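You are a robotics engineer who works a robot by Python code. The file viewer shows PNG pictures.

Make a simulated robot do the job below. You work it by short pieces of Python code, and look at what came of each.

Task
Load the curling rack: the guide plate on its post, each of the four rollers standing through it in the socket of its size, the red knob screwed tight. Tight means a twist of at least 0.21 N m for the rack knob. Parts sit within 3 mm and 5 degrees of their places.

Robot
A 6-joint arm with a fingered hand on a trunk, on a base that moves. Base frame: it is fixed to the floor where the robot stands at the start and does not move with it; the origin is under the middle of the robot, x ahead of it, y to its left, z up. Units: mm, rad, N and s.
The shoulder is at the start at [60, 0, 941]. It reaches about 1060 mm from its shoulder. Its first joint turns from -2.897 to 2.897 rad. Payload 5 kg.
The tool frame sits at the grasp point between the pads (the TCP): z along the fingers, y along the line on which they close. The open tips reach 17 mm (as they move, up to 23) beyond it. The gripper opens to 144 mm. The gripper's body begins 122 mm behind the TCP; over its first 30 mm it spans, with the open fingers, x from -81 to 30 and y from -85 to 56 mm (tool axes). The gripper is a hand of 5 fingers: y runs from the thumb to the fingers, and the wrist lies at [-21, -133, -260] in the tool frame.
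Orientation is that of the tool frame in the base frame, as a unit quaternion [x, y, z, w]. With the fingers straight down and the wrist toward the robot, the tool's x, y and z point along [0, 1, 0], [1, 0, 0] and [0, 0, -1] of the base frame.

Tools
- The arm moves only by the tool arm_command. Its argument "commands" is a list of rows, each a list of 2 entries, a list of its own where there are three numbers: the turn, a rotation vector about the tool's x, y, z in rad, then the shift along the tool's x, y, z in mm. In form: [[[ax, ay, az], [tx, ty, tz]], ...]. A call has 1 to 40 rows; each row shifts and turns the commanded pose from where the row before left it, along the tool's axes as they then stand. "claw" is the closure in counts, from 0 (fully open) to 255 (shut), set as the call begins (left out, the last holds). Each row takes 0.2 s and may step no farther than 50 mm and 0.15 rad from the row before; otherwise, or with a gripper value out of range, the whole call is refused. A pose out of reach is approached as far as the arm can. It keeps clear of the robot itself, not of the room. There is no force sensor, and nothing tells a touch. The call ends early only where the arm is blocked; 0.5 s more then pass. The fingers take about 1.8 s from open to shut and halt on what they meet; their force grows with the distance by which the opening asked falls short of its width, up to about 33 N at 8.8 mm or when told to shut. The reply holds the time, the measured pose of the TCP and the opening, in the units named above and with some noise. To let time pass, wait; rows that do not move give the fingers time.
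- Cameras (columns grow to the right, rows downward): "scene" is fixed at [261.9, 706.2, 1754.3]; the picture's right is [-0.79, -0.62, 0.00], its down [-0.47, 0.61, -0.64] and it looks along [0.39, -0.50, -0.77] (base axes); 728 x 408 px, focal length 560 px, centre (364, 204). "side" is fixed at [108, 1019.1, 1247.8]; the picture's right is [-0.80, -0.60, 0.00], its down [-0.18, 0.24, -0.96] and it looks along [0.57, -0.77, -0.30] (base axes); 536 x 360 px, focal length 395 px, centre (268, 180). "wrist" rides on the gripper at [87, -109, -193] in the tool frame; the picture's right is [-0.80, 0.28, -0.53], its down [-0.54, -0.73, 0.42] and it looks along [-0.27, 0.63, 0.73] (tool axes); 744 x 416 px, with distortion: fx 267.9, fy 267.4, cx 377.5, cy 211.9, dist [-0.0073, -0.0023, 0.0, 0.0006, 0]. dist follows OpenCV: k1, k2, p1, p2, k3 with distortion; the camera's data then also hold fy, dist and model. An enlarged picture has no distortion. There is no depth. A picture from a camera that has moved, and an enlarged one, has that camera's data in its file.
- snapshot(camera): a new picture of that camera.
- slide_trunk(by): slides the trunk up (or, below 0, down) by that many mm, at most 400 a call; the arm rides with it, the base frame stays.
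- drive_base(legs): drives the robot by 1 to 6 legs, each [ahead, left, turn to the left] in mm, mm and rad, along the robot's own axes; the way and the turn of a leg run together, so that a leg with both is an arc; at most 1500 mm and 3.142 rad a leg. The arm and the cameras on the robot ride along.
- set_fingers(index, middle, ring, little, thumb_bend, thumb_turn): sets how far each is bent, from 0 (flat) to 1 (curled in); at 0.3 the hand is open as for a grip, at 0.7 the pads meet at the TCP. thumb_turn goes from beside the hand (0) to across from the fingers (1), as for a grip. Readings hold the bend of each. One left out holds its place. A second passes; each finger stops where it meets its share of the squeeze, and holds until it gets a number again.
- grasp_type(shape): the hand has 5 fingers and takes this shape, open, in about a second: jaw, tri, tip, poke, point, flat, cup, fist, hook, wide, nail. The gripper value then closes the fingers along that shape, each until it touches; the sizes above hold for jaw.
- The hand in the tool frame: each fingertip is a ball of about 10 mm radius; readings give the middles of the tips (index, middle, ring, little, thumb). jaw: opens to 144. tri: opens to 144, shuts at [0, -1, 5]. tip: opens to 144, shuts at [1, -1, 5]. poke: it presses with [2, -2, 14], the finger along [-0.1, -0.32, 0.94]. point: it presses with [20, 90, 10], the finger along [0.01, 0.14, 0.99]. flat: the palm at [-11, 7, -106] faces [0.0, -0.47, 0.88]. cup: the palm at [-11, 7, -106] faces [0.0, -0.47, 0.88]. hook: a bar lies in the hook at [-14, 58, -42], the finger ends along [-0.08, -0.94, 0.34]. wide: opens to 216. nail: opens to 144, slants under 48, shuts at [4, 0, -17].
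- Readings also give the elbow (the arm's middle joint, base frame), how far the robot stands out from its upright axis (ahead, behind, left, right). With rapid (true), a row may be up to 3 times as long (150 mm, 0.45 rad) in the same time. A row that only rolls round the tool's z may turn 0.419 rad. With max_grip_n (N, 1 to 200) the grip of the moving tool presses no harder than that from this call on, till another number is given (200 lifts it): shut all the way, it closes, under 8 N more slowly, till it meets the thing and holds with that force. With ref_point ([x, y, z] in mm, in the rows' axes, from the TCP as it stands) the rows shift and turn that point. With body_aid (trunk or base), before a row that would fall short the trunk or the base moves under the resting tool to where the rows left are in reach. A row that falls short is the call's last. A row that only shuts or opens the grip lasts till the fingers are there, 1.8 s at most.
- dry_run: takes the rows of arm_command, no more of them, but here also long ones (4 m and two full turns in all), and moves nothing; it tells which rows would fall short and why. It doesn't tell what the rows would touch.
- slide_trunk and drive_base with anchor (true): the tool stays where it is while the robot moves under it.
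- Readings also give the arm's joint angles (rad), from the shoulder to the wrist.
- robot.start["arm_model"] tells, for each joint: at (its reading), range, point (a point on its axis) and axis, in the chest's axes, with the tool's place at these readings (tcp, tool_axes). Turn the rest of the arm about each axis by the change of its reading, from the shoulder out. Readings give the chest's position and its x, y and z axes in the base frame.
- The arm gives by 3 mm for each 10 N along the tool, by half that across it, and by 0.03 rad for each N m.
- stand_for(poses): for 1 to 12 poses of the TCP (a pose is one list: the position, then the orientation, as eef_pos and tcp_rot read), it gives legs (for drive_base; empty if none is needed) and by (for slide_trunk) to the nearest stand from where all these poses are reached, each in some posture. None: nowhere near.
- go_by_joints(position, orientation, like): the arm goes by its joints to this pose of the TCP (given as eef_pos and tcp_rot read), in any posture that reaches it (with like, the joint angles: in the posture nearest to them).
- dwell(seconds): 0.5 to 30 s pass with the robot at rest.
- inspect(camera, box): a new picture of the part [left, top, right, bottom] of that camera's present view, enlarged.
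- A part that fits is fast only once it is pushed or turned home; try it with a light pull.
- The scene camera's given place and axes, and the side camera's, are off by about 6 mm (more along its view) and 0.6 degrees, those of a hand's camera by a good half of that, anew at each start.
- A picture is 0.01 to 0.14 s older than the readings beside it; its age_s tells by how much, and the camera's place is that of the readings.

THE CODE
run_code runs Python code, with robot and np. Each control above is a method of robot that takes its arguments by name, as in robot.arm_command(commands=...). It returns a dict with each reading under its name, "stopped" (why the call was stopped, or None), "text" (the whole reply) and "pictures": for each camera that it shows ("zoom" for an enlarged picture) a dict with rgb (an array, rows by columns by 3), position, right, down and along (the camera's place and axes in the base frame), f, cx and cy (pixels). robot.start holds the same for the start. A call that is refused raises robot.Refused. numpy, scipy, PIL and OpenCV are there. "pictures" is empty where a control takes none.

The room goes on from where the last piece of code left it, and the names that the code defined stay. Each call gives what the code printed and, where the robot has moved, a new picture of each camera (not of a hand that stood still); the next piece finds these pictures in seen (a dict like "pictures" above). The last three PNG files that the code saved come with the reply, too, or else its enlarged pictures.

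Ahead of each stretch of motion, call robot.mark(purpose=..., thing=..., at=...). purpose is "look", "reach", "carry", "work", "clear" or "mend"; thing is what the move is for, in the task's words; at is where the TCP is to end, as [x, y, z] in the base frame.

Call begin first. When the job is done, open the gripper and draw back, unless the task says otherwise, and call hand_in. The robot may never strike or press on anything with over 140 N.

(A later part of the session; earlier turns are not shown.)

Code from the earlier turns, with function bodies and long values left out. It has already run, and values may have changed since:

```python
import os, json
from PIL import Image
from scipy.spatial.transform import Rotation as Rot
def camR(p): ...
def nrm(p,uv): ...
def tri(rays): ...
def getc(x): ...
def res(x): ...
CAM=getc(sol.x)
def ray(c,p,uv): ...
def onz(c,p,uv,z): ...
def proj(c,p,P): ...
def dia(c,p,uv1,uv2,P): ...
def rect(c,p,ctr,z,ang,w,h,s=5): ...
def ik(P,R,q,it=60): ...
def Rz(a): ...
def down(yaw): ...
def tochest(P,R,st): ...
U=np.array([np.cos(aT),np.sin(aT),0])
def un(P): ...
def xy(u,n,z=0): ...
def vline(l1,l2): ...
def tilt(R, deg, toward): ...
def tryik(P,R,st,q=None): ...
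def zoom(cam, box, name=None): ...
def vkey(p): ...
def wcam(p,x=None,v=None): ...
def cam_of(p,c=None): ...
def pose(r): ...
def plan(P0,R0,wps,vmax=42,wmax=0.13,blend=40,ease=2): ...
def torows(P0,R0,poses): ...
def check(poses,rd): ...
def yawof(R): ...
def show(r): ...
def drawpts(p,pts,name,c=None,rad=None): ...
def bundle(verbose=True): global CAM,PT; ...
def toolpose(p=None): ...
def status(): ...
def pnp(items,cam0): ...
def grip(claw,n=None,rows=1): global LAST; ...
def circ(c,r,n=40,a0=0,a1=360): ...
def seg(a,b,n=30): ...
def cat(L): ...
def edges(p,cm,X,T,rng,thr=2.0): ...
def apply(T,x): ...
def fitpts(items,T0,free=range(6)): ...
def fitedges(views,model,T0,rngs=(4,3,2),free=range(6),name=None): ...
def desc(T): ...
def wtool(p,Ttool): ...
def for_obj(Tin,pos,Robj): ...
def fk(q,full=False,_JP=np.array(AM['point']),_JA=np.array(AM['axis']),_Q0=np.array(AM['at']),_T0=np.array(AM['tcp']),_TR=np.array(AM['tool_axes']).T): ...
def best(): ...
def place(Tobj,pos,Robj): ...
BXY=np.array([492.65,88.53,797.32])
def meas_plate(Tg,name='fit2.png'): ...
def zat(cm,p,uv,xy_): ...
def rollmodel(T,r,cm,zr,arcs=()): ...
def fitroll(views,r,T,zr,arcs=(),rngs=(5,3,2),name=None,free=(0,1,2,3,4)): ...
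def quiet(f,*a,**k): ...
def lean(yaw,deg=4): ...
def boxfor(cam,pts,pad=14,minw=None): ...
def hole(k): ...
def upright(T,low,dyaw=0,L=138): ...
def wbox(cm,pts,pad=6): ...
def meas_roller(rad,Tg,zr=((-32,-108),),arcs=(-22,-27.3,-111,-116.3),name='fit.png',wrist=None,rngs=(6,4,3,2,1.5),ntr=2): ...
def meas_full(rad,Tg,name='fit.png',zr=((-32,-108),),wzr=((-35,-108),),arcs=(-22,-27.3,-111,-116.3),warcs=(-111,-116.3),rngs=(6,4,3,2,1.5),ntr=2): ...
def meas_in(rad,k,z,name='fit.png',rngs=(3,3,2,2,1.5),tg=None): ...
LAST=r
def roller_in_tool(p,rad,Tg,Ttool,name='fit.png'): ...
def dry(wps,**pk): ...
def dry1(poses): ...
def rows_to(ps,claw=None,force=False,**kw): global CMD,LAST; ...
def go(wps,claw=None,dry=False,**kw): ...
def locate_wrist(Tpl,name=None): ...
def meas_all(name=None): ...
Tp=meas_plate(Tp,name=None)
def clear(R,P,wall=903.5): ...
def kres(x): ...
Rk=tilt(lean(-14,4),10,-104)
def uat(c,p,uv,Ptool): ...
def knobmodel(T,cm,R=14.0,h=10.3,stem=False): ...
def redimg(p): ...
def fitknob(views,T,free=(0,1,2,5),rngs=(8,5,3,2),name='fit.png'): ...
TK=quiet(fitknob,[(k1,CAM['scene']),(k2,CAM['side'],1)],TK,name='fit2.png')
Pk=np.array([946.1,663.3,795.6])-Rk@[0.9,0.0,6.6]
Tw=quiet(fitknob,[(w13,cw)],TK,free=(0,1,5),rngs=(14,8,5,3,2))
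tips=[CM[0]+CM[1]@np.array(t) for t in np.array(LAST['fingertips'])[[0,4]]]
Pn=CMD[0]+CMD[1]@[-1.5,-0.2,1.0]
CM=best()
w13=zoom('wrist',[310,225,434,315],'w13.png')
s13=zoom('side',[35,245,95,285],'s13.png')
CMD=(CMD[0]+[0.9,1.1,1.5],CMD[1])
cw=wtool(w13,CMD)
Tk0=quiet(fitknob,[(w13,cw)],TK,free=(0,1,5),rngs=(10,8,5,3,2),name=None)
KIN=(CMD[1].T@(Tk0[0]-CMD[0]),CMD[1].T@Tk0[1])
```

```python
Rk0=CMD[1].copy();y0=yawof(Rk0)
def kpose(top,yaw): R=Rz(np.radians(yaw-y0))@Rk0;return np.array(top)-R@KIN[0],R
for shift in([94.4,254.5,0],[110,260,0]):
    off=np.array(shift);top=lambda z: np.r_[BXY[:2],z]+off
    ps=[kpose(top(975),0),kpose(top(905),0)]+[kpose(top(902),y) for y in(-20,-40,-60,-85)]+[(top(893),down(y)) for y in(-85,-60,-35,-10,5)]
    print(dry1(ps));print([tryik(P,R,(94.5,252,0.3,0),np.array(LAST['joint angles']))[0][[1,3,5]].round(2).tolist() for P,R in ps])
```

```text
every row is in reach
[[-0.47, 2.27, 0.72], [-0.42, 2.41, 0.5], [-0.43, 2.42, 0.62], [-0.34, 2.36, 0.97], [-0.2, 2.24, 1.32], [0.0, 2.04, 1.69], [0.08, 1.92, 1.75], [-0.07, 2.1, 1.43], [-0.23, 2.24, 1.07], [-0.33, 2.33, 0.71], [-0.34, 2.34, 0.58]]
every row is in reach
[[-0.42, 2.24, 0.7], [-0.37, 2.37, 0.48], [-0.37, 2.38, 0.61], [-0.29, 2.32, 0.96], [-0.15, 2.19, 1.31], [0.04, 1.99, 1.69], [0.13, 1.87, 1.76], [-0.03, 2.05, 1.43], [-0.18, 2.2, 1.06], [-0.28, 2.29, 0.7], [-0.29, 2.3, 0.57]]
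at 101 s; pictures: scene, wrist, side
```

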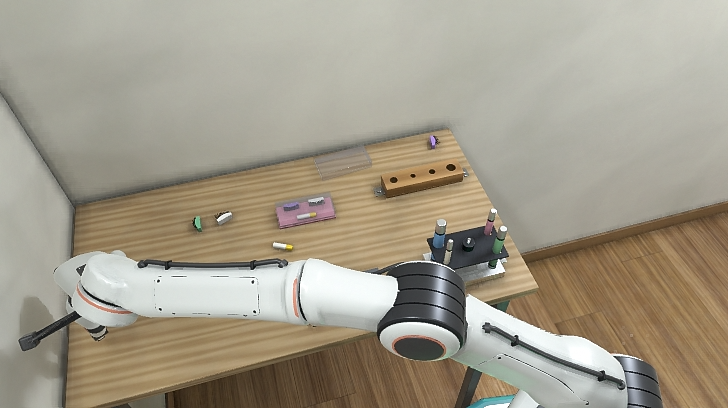

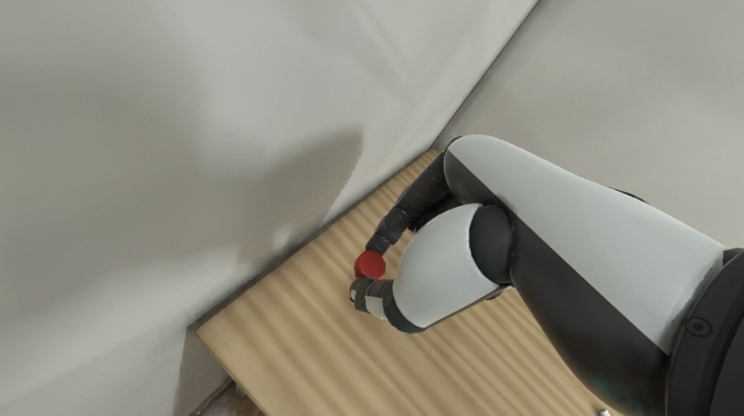

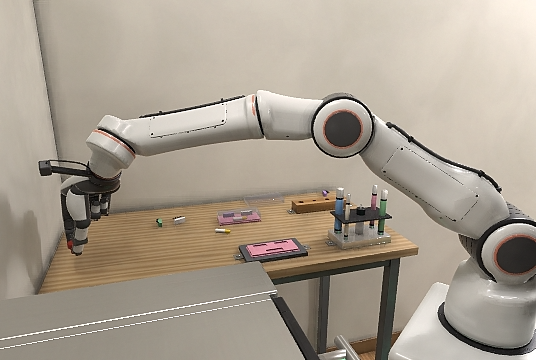

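```python
off=np.array([104,254.5,0])
t=kpose(np.r_[BXY[:2],975]+off,-2)
r=go([(CMD[0]-110*U+[0,0,85],CMD[1]),t],vmax=40,blend=50,ease=3)
r=robot.drive_base(legs=[[-103.2,-254.8,0]]);LAST=r;print(r['text'])
CMD=best()
sc15=zoom('scene',[415,170,536,275],'sc15.png');s15=zoom('side',[315,145,410,235],'s15.png');w15=zoom('wrist',[270,215,430,335],'w15.png')
```

```text
rows 15 ik err 0.03 max dq 0.16 q end [-0.1  -0.45  0.    2.26 -0.09  0.71 -0.05] q4 range 0.93 2.26
t 105.3 stopped None P [596.5 337.7 973.7] yaw -1.80 z [0.0698, 0.1737, -0.9823] w 23.9 q [-0.093, -0.443, 0.0, 2.253, -0.073, 0.707, -0.075]
  tips [[0.6, 20.1, 5.8], [-11.8, -3.6, -83.3], [-36.4, -5.4, -92.9], [-52.1, -8.3, -100.7], [1.3, -21.9, 4.2]] bend [0.64, 1.0, 1.0, 1.0, 0.63, 1.0]
  err [ 1.23 -3.51 -2.25] [0.11 0.19 0.21]
clock: 107.3
eef_pos: [492.5, 93.3, 974.7]
tcp_rot: [0.709, 0.699, 0.087, -0.037]
grip_width: 23.6
shape: tip
bend: [0.64, 1.0, 1.0, 1.0, 0.63, 1.0]
fingertips: [[0.6, 20.1, 5.8], [-11.8, -3.6, -83.3], [-36.4, -5.4, -92.9], [-52.1, -8.3, -100.7], [-0.8, -21.8, 3.5]]
joint angles: [-0.093, -0.447, 0.0, 2.257, -0.068, 0.7, -0.075]
elbow: [-65.1, -13.2, 1278.0]
trunk travel left (down, up): [-350.0, 240.0]
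robot x, y, heading: [-6.0, -1.4, 0.005]
stands out: [557.0, 319.0, 319.0, 319.0]
chest position: [-8.1, 0.4, 940.4]
chest axes: [[1.0, 0.0059, -0.0003], [-0.0059, 1.0, -0.0008], [0.0003, 0.0008, 1.0]]
sources [492.5  93.3 974.7] [492.64  94.04 976.13] [492.14  93.57 974.83]
at 107 s; pictures: scene, wrist, side, sc15.png, s15.png, w15.png
```

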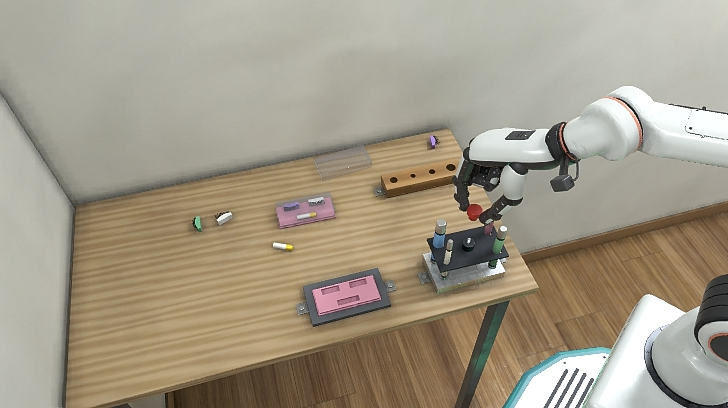

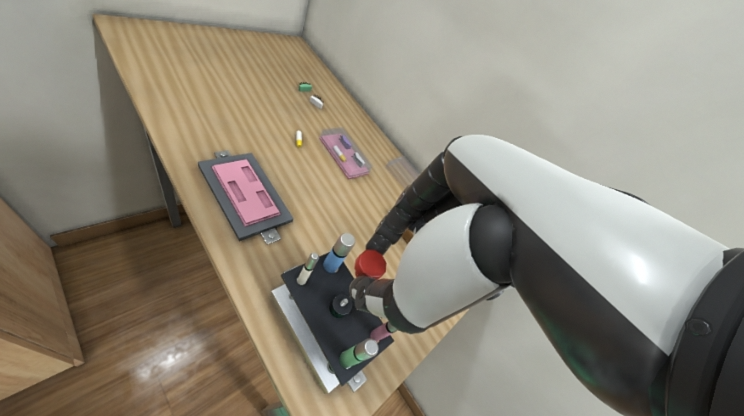

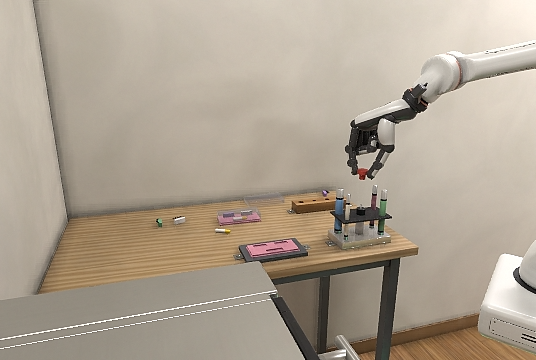

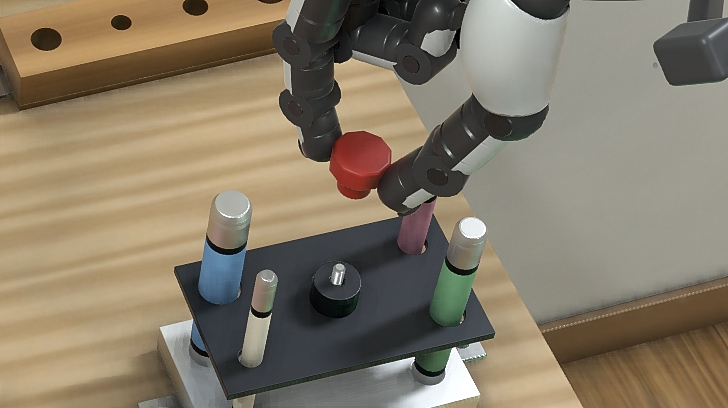

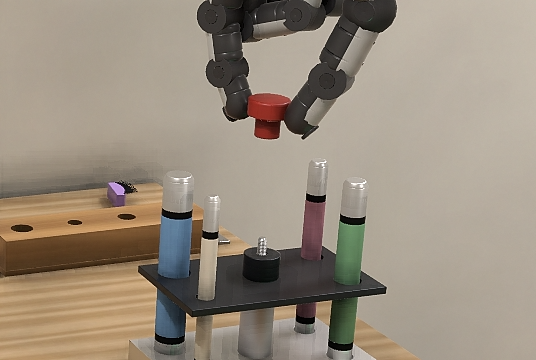

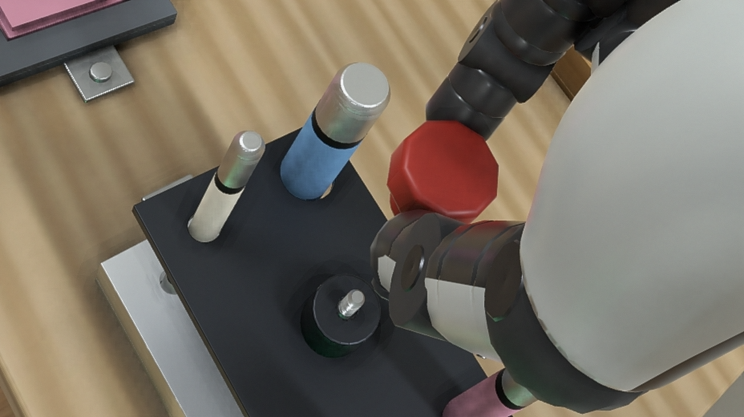

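```python
def meas_knob(Tg,free=(0,1,2,5),name='fit.png',rngs=(8,5,3,2),cams=('scene','side'),wrist=True):
    V=[]
    for c in cams: V.append((zoom(c,boxfor(c,[Tg[0]-[0,0,12]],6)),CAM[c])+((1,) if c=='side' else ()))
    if wrist:
        cw=locate_wrist(Tp,'fit2.png');V.append((zoom('wrist',wbox(cw,[Tg[0]-[0,0,12]])),cw))
    T=quiet(fitknob,V,Tg,free=free,rngs=rngs,name=name);print('knob',desc(T));return T
STUD=np.r_[BXY[:2],880.]
V=[(zoom(c,boxfor(c,[STUD],6)),CAM[c]) for c in('scene','side')]
cw=locate_wrist(Tp,'fit2.png');V.append((zoom('wrist',wbox(cw,[STUD])),cw))
Ts=quiet(fitroll,V,3.0,(STUD.copy(),np.eye(3)),[(-2.5,-9.5)],rngs=(4,3,2),free=(0,1),name='fit3.png');print('stud',Ts[0])
Tkn=meas_knob((CMD[0]+CMD[1]@KIN[0],CMD[1]@KIN[1]),free=(0,1,2,5))
print('predicted',desc((CMD[0]+CMD[1]@KIN[0],CMD[1]@KIN[1])))
ha=zoom('scene',[440,140,560,230],'ha.png');hb=zoom('side',[325,110,415,190],'hb.png')
Image.fromarray(np.vstack([ha['rgb'],np.pad(hb['rgb'],((0,0),(0,728-hb['rgb'].shape[1]),(0,0)))])).save('hab.png')
os.utime('fit3.png');os.utime('fit.png')
```

```text
edge fit: n 156 inl 131 med 0.36
wrist shift at plate [-0.19 -0.96  0.  ] [0.   0.   0.02]
edge fit: n 24 inl 21 med 0.36
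stud [493.19  88.1  880.  ]
edge fit: n 154 inl 130 med 0.35
wrist shift at plate [-0.19 -0.99  0.  ] [-0.    0.    0.04]
edge fit: n 125 inl 80 med 0.67
knob pos [492.78  95.3  976.03] yaw 45.55 tilt(x,y deg) [-0.06 -0.17]
predicted pos [493.84  95.5  974.35] yaw 46.33 tilt(x,y deg) [-0.06 -0.17]
at 107 s; pictures: fit.png, fit3.png, hab.png
```

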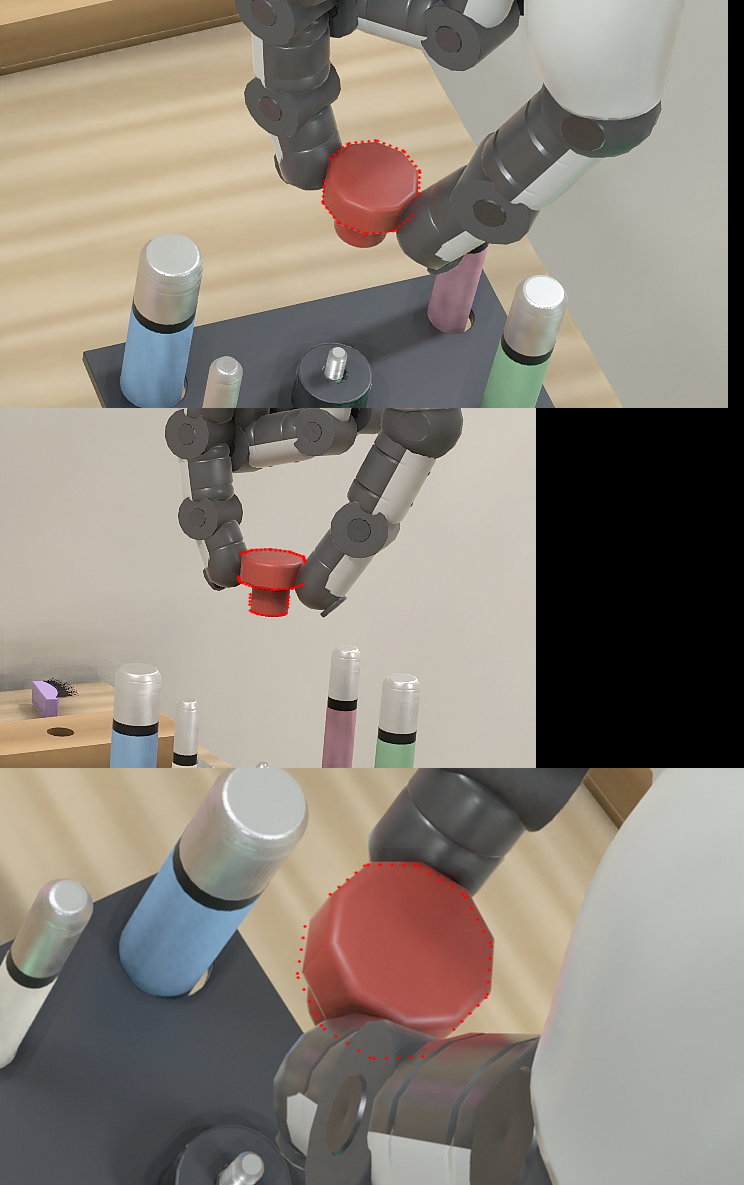

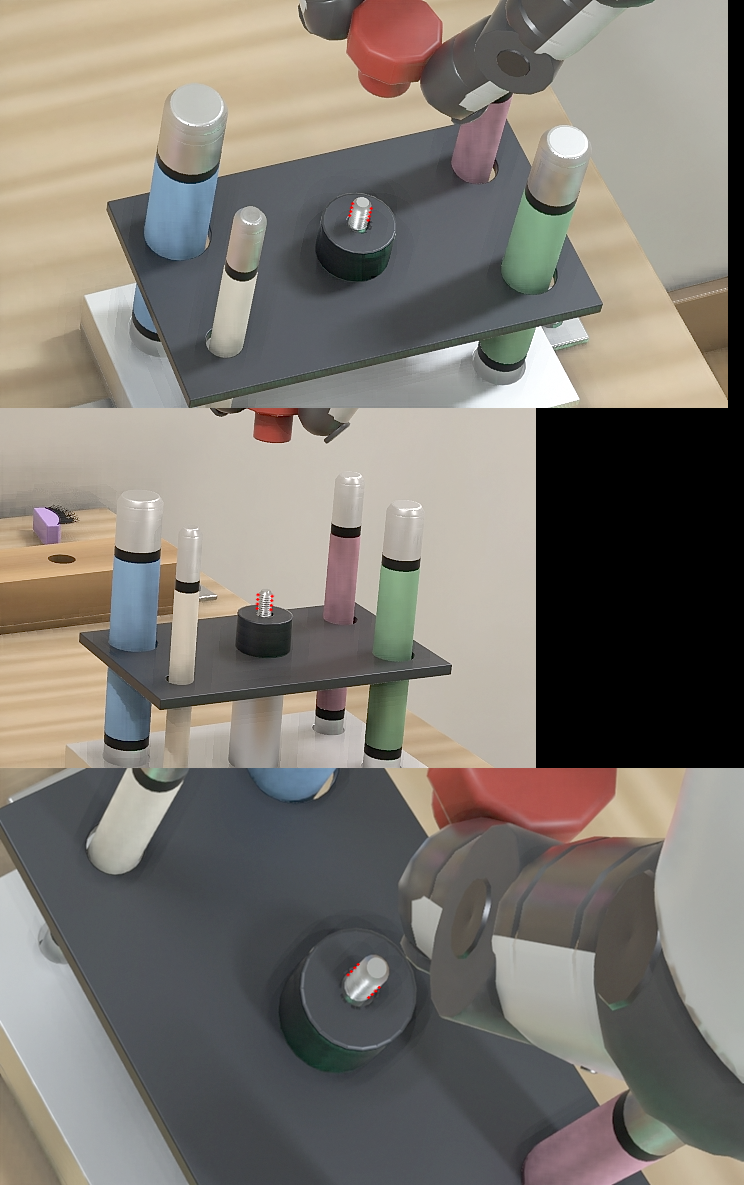

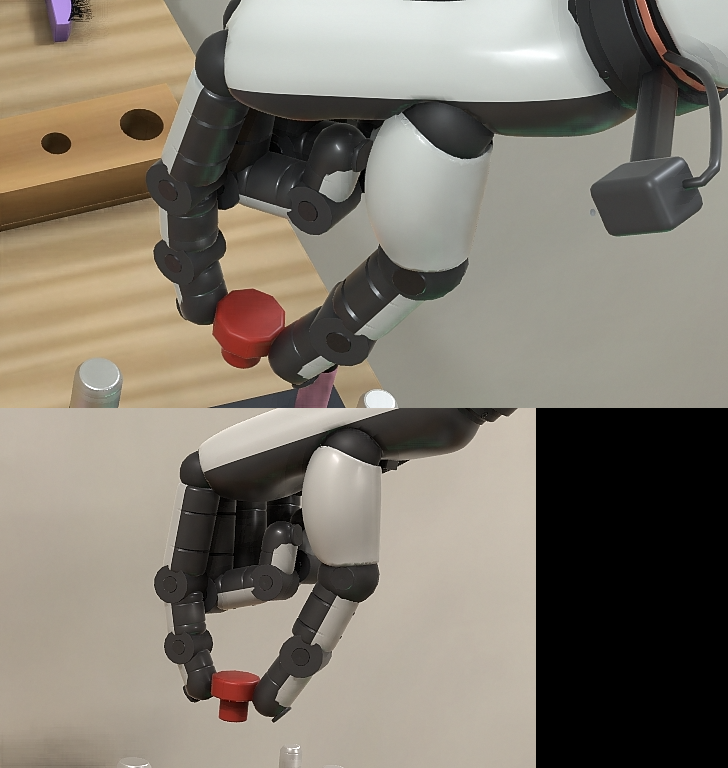

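```python
SXY=np.array([492.95,88.3])
def kplace(T,top,dyaw=0,level=True):
    a=T[1][:,2];ax=np.cross(a,[0,0,1]);s=np.linalg.norm(ax)
    dR=Rz(np.radians(dyaw))@(Rot.from_rotvec(ax/s*np.arcsin(s)).as_matrix() if level and s>1e-6 else np.eye(3))
    return np.array(top)+dR@(CMD[0]-T[0]),dR@CMD[1]
dy=0-yawof(CMD[1]);print(dy)
Tkn=(np.array([493.1,95.3,975.8]),Tkn[1])
wp=[kplace(Tkn,np.r_[SXY,948],dy),kplace(Tkn,np.r_[SXY,907.5],dy)]
r=go(wp,vmax=17,blend=8,ease=2)
Tkn=meas_knob((np.r_[SXY,907.5],Rz(np.radians(45.8+dy))))
sk=zoom('side',[345,187,381,214],'sk.png');ck=zoom('scene',[448,222,492,252],'ck.png')
Image.fromarray(np.vstack([ck['rgb'],np.pad(sk['rgb'],((0,0),(0,728-sk['rgb'].shape[1]),(0,0)))])).save('hab.png');os.utime('fit.png');os.utime('fit2.png')
```

```text
1.1719057306938958
rows 7 ik err 0.05 max dq 0.05 q end [-0.06 -0.39  0.    2.39  0.1   0.5  -0.18] q4 range 2.27 2.39
t 109.2 stopped None P [490.9  87.3 906.7] yaw -0.28 z [0.0703, 0.1775, -0.9816] w 23.6 q [-0.061, -0.394, 0.0, 2.388, 0.101, 0.496, -0.171]
  tips [[0.6, 20.1, 5.8], [-11.8, -3.6, -83.3], [-36.4, -5.4, -92.9], [-52.1, -8.3, -100.7], [-0.8, -21.8, 3.5]] bend [0.64, 1.0, 1.0, 1.0, 0.63, 1.0]
  err [-1.47  0.66 -0.3 ] [ 0.22 -0.11 -0.28]
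edge fit: n 161 inl 135 med 0.36
wrist shift at plate [-0.53 -0.44  0.  ] [ 0.   -0.   -0.04]
edge fit: n 149 inl 102 med 0.65
knob pos [492.28  88.28 908.15] yaw 46.67 tilt(x,y deg) [0. 0.]
at 109 s; pictures: scene, wrist, side, fit.png, fit2.png, hab.png
```

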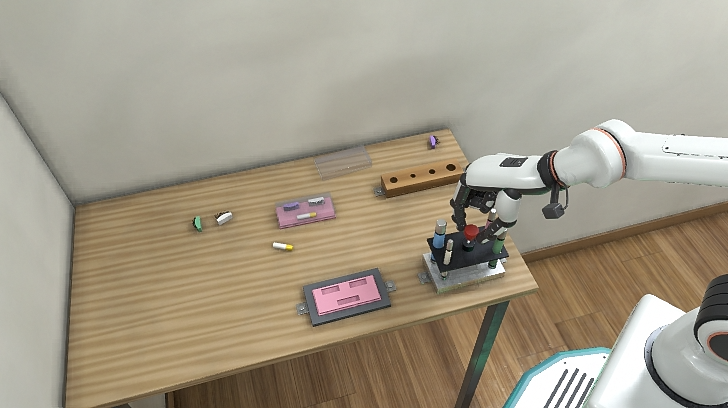

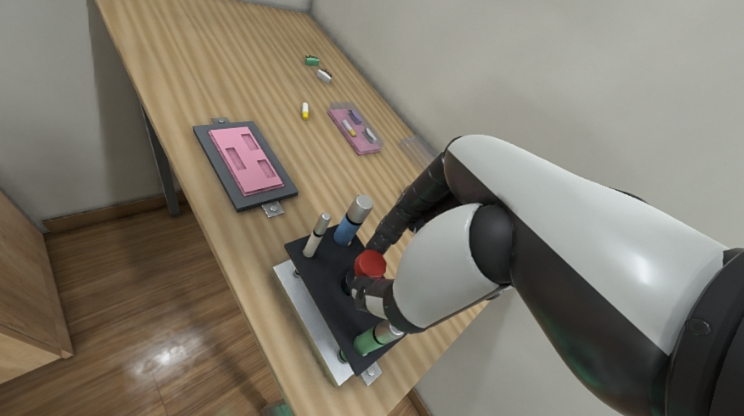

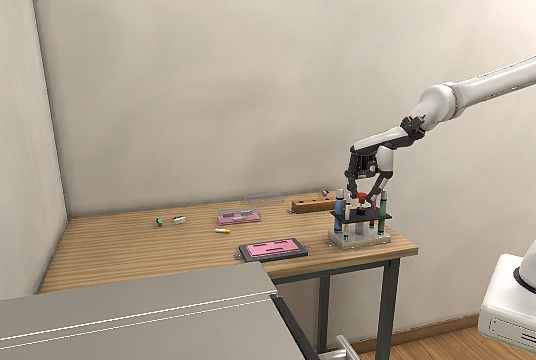

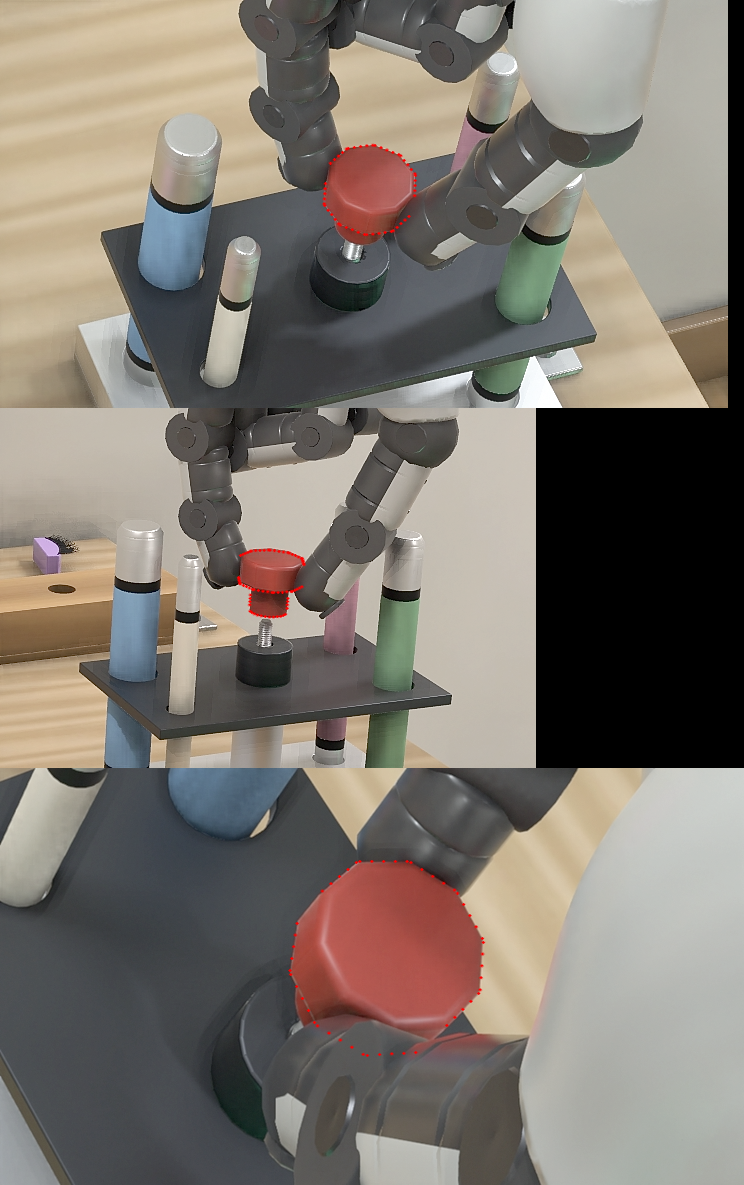

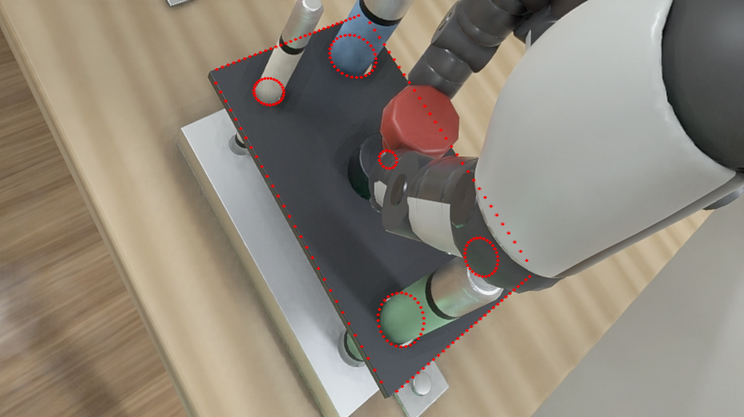

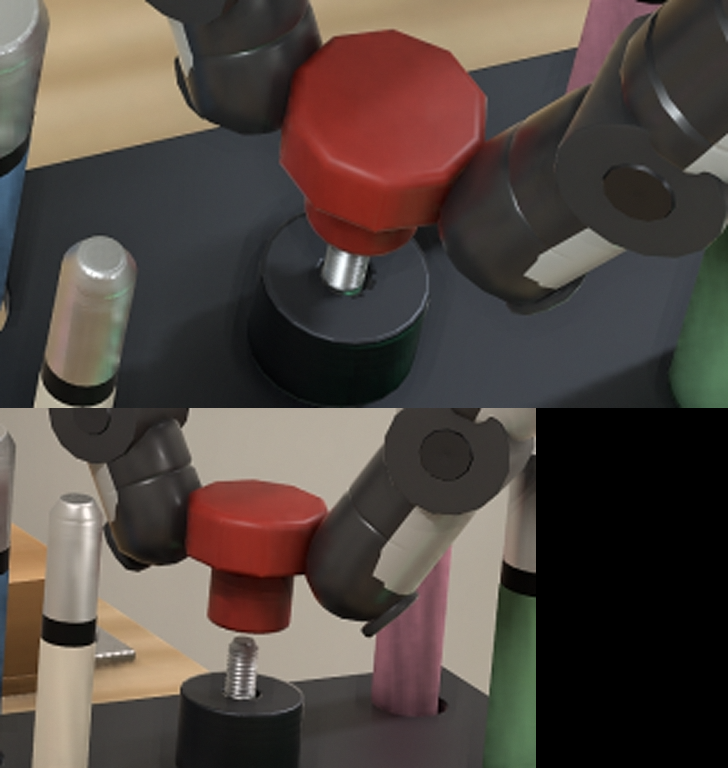

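```python
P0_,R0_=CMD
r=rows_to([(P0_+[0.8,0.1,-2.0],R0_),(P0_+[0.8,0.1,-3.7],R0_),(P0_+[0.8,0.1,-5.0],R0_),(P0_+[0.8,0.1,-6.0],R0_)])
Tkn=meas_knob((np.r_[SXY,902.5],Tkn[1]))
def kview(name='hab.png'):
    sk=zoom('side',[345,187,381,214]);ck=zoom('scene',[448,222,492,252])
    Image.fromarray(np.vstack([ck['rgb'],np.pad(sk['rgb'],((0,0),(0,728-sk['rgb'].shape[1]),(0,0)))])).save(name)
kview();os.remove('fit2.png')
```

```text
rows 4 ik err 0.01 max dq 0.01 q end [-0.06 -0.38  0.    2.39  0.12  0.48 -0.18] q4 range 2.39 2.39
t 110.2 stopped None P [491.9  86.9 900.8] yaw -0.28 z [0.0703, 0.1775, -0.9816] w 23.6 q [-0.061, -0.386, 0.0, 2.396, 0.117, 0.475, -0.176]
  tips [[0.6, 20.1, 5.8], [-11.8, -3.6, -83.3], [-36.4, -5.4, -92.9], [-52.1, -8.3, -100.7], [-0.8, -21.8, 3.5]] bend [0.64, 1.0, 1.0, 1.0, 0.63, 1.0]
  err [-1.27  0.16 -0.2 ] [ 0.22 -0.11 -0.28]
edge fit: n 159 inl 130 med 0.46
wrist shift at plate [-1.39 -0.55  0.  ] [ 0.   -0.   -0.02]
edge fit: n 150 inl 108 med 0.59
knob pos [493.09  88.21 901.43] yaw 47.90 tilt(x,y deg) [0. 0.]
at 110 s; pictures: scene, wrist, side, fit.png, hab.png
```

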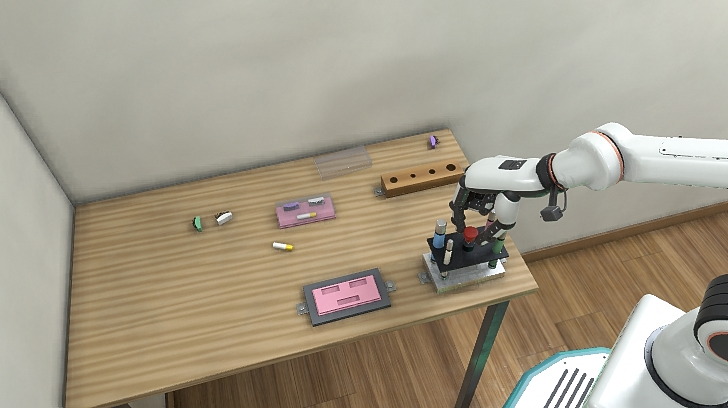

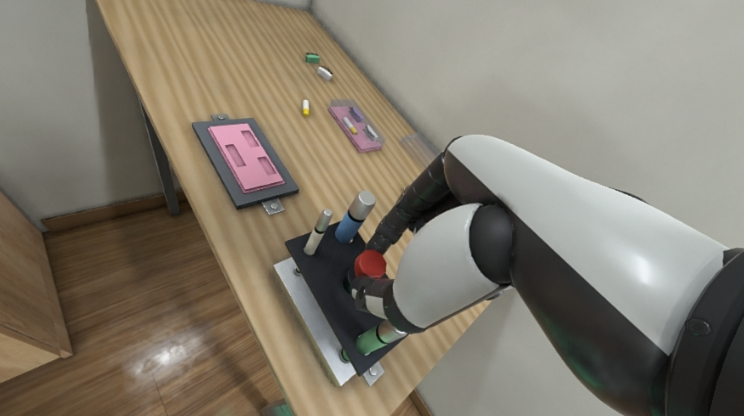

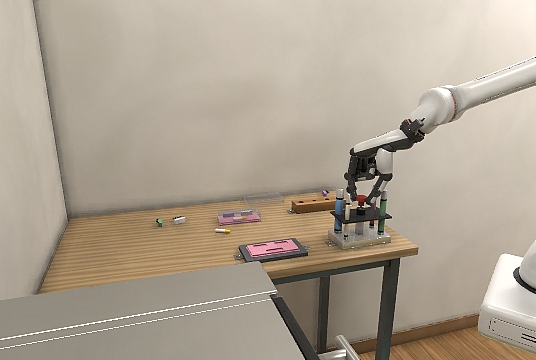

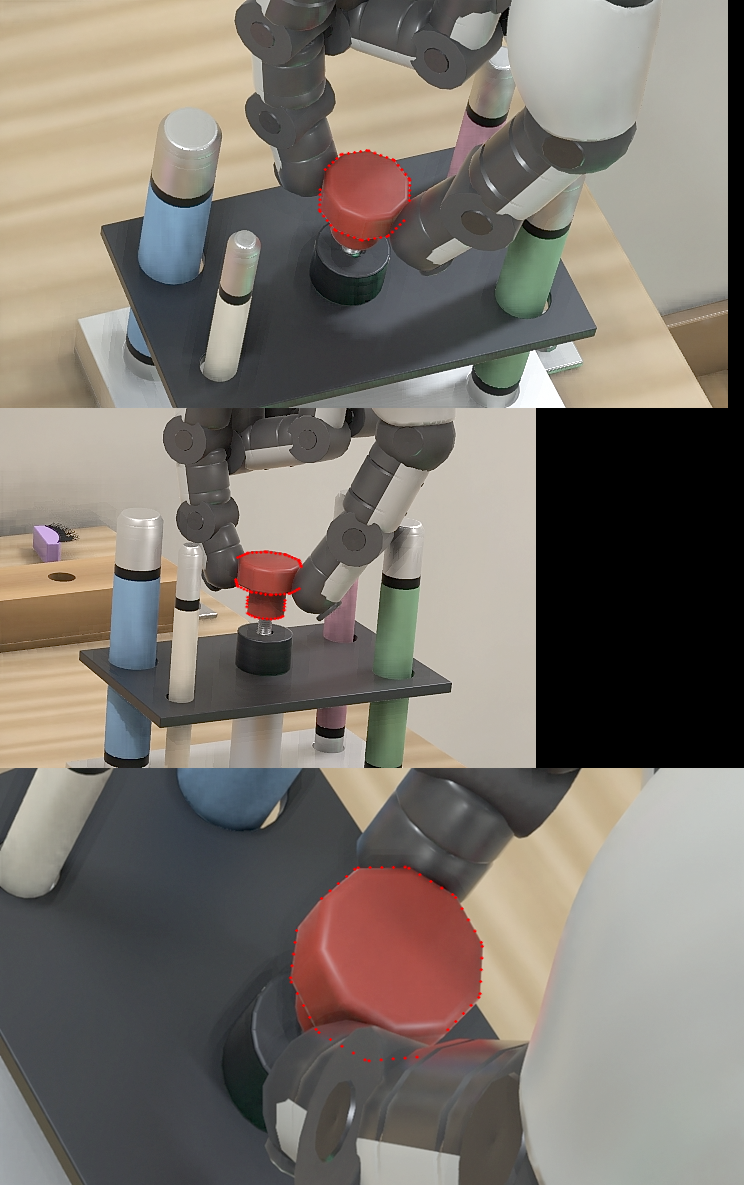

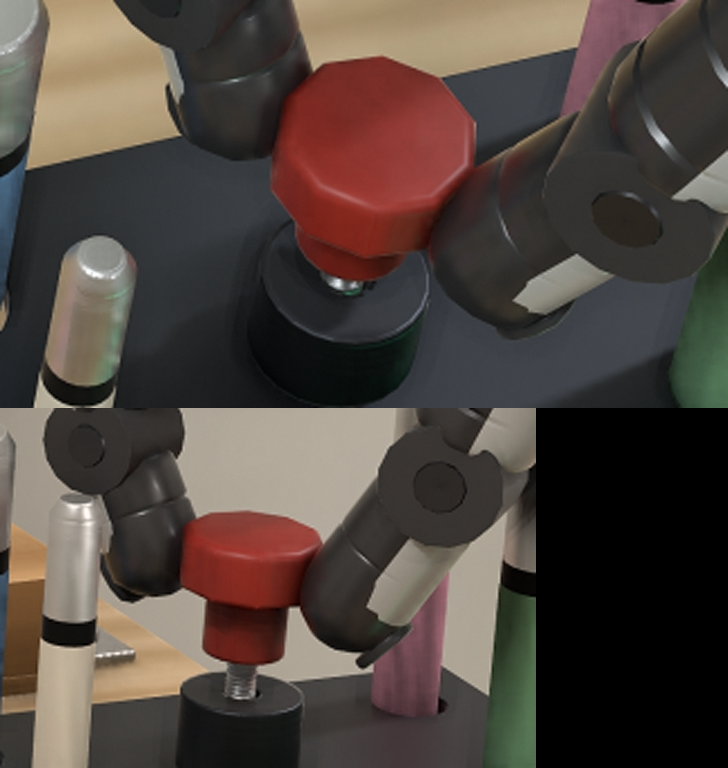

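```python
def kz():
    p=zoom('side',[345,187,381,214]);f=p['rgb'].astype(float);m=((f[...,0]-np.maximum(f[...,1],f[...,2]))/(f[...,0]+4)>0.45)&(f[...,0]>40)
    m[:,:215]=0;m[:,280:]=0;ys=np.where(m.sum(1)>20)[0];top,bot=ys.min(),ys.max()
    cols=m[:,235:255];yb=np.mean([np.where(c)[0].max() for c in cols.T if c.any()]);yt=np.mean([np.where(c)[0].min() for c in cols.T if c.any()])
    vd=(CAM['side'][0][:2]-SXY);vd/=np.linalg.norm(vd)
    zb=zat(CAM['side'],p,(245,yb+1),SXY+8*vd);zt=zat(CAM['side'],p,(245,yt),SXY-13.5*vd);print('knob top %.2f bottom %.2f'%(zt,zb));return zt,zb
kz()
r=rows_to([(CMD[0]+[0,0,-1.5],CMD[1]),(CMD[0]+[0,0,-3.0],CMD[1])]);kz();kview()
```

```text
knob top 901.64 bottom 877.56
rows 2 ik err 0.01 max dq 0.01 q end [-0.06 -0.38  0.    2.4   0.12  0.47 -0.18] q4 range 2.4 2.4
t 110.9 stopped None P [493.7  87.2 898.4] yaw -0.28 z [0.0703, 0.1747, -0.9821] w 23.6 q [-0.065, -0.38, 0.0, 2.4, 0.119, 0.466, -0.171]
  tips [[0.6, 20.1, 5.8], [-11.8, -3.6, -83.3], [-36.4, -5.4, -92.9], [-52.1, -8.3, -100.7], [-0.8, -21.8, 3.5]] bend [0.64, 1.0, 1.0, 1.0, 0.63, 1.0]
  err [0.53 0.46 0.4 ] [ 0.06 -0.11 -0.28]
knob top 898.81 bottom 874.78
at 111 s; pictures: scene, wrist, side, hab.png
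```

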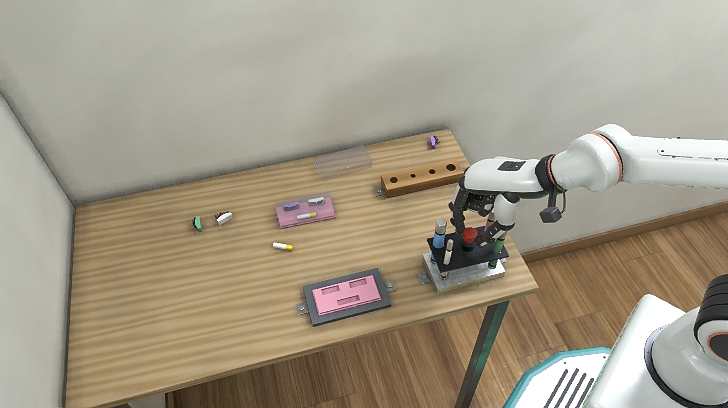

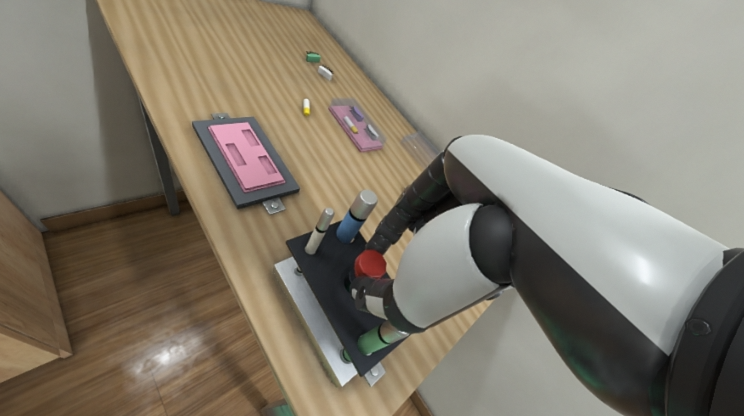

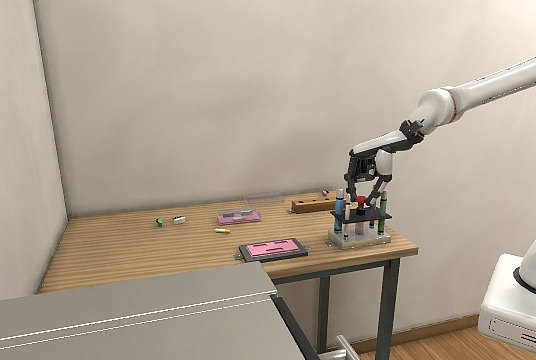

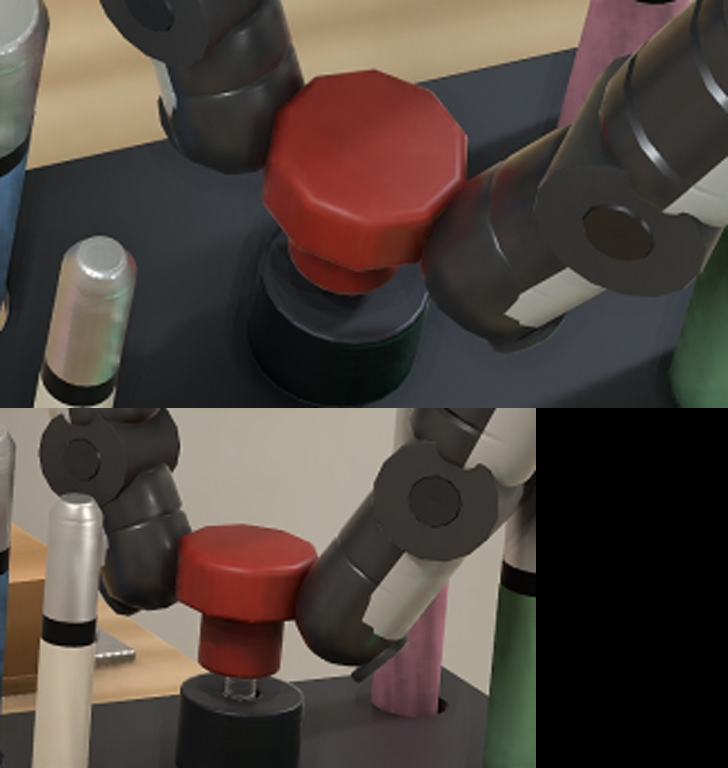

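```python
r=rows_to([(CMD[0]+[-0.2,0,-1.3],CMD[1]),(CMD[0]+[-0.3,0,-2.5],CMD[1])]);kz();kview()
```

```text
rows 2 ik err 0.01 max dq 0.01 q end [-0.06 -0.38  0.    2.4   0.13  0.46 -0.18] q4 range 2.4 2.4
t 111.5 stopped None P [492.6  86.9 896.1] yaw -0.28 z [0.0703, 0.1775, -0.9816] w 23.3 q [-0.065, -0.379, 0.0, 2.405, 0.124, 0.459, -0.173]
  tips [[0.6, 20.1, 5.8], [-11.8, -3.6, -83.3], [-36.4, -5.4, -92.9], [-52.1, -8.3, -100.7], [-0.8, -21.8, 3.5]] bend [0.64, 1.0, 1.0, 1.0, 0.63, 1.0]
  err [-0.27  0.16  0.6 ] [ 0.22 -0.11 -0.28]
knob top 896.46 bottom 872.61
at 112 s; pictures: scene, wrist, side, hab.png
```

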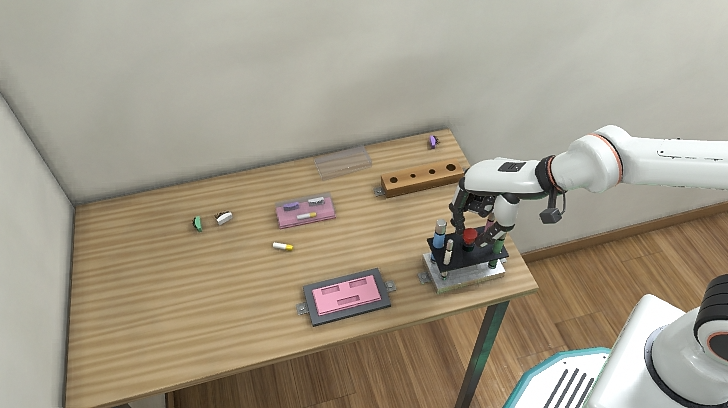

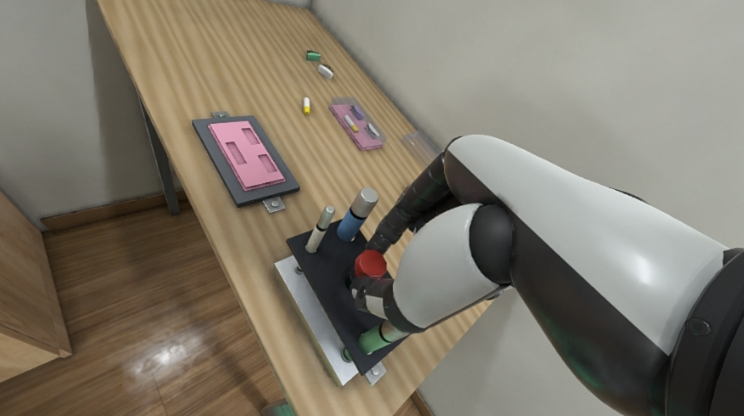

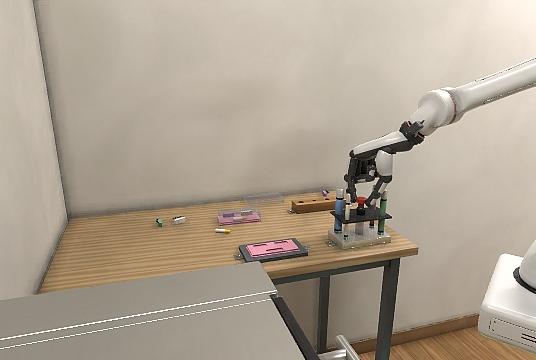

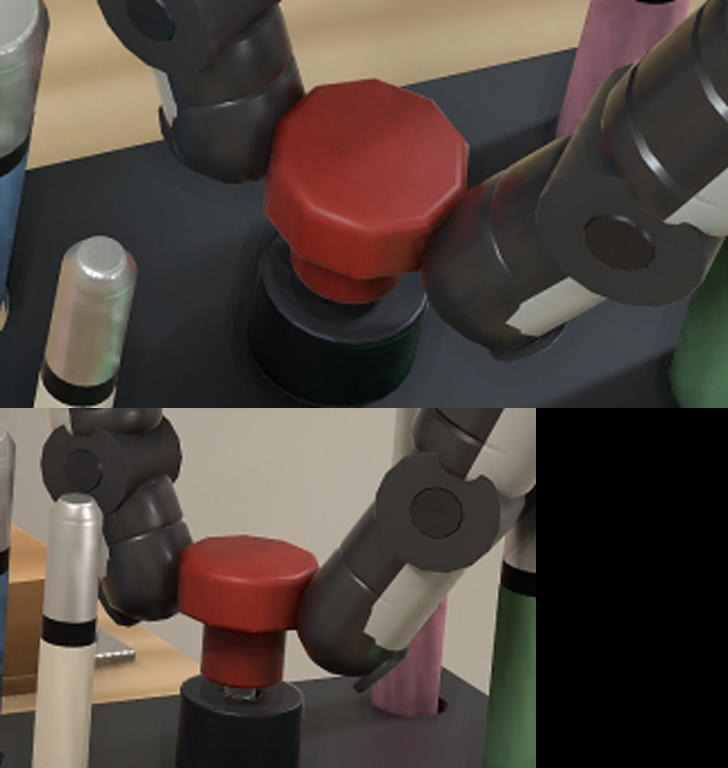

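```python
r=rows_to([(CMD[0]+[0,0,-1.0],CMD[1]),(CMD[0]+[0,0,-2.0],CMD[1])]);kz();kview()
```

```text
rows 2 ik err 0.01 max dq 0.01 q end [-0.06 -0.37  0.    2.41  0.13  0.45 -0.19] q4 range 2.41 2.41
t 112.2 stopped None P [492.5  86.7 895.7] yaw -0.36 z [0.0704, 0.1773, -0.9816] w 23.4 q [-0.063, -0.379, 0.0, 2.407, 0.129, 0.456, -0.178]
  tips [[0.6, 20.1, 5.8], [-11.8, -3.6, -83.3], [-36.4, -5.4, -92.9], [-52.1, -8.3, -100.7], [-0.8, -21.8, 3.5]] bend [0.64, 1.0, 1.0, 1.0, 0.63, 1.0]
  err [-0.37 -0.04  2.2 ] [ 0.21 -0.1  -0.36]
knob top 896.43 bottom 872.62
at 112 s; pictures: scene, wrist, side, hab.png
```

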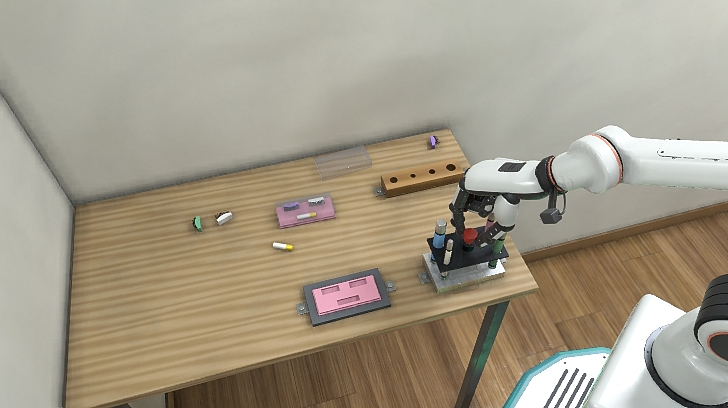

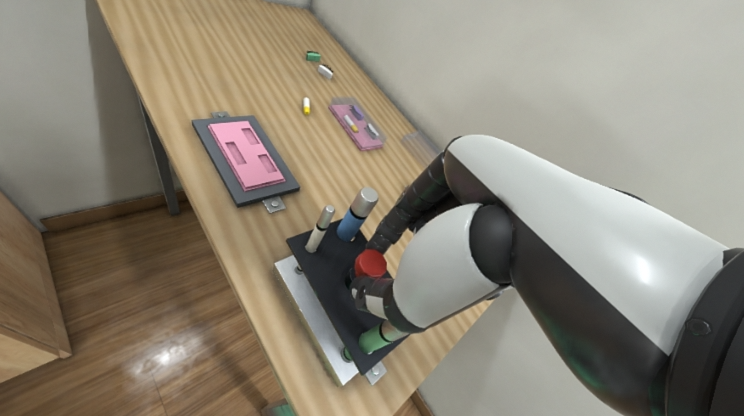

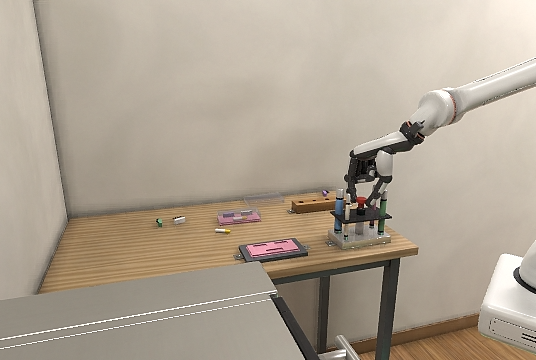

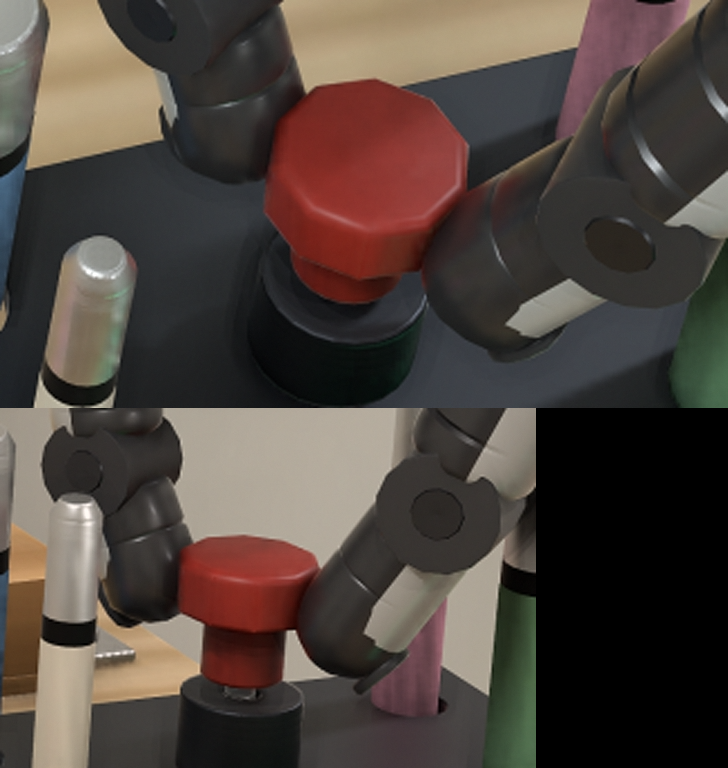

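```python
robot.mark(purpose='work',thing='red knob',at=[492,88,895])
def arc(C,deg,dz=0,wmax=0.14,ease=1,start=None):
    P0,R0=start or CMD;n=1
    while True:
        w=np.array([min(1,(i+1)/(ease+1),(n-i)/(ease+1)) for i in range(n)])
        if abs(np.radians(deg))/w.sum()*w.max()<=wmax: break
        n+=1
    C=np.r_[C[:2],0]
    return [(C+Rz(np.radians(deg*f))@(P0-C)+[0,0,dz*f],Rz(np.radians(deg*f))@R0) for f in np.cumsum(w)/w.sum()]
AX=CMD[0][:2]+[0.9,1.6]
r=rows_to(arc(AX,-85,dz=0.2));kz();kview()
wk=zoom('wrist',[290,205,430,345],'wk.png')
```

```text
rows 12 ik err 0.04 max dq 0.49 q end [-0.57  0.03  0.    2.03 -1.21  1.66  1.86] q4 range 2.03 2.42
t 115.0 stopped None P [490.5  88.3 895.5] yaw -85.04 z [0.1818, -0.0494, -0.9821] w 25.1 q [-0.564, 0.019, 0.0, 2.033, -1.211, 1.653, 1.857]
  tips [[1.6, 19.7, 4.8], [-11.8, -3.6, -83.3], [-36.4, -5.4, -92.9], [-52.1, -8.3, -100.7], [0.6, -22.3, 3.1]] bend [0.64, 1.0, 1.0, 1.0, 0.63, 1.0]
  err [-1.59 -0.79  1.8 ] [ 0.17 -0.14 -0.04]
knob top 865.75 bottom 872.86
at 115 s; pictures: scene, wrist, side, hab.png, wk.png
```

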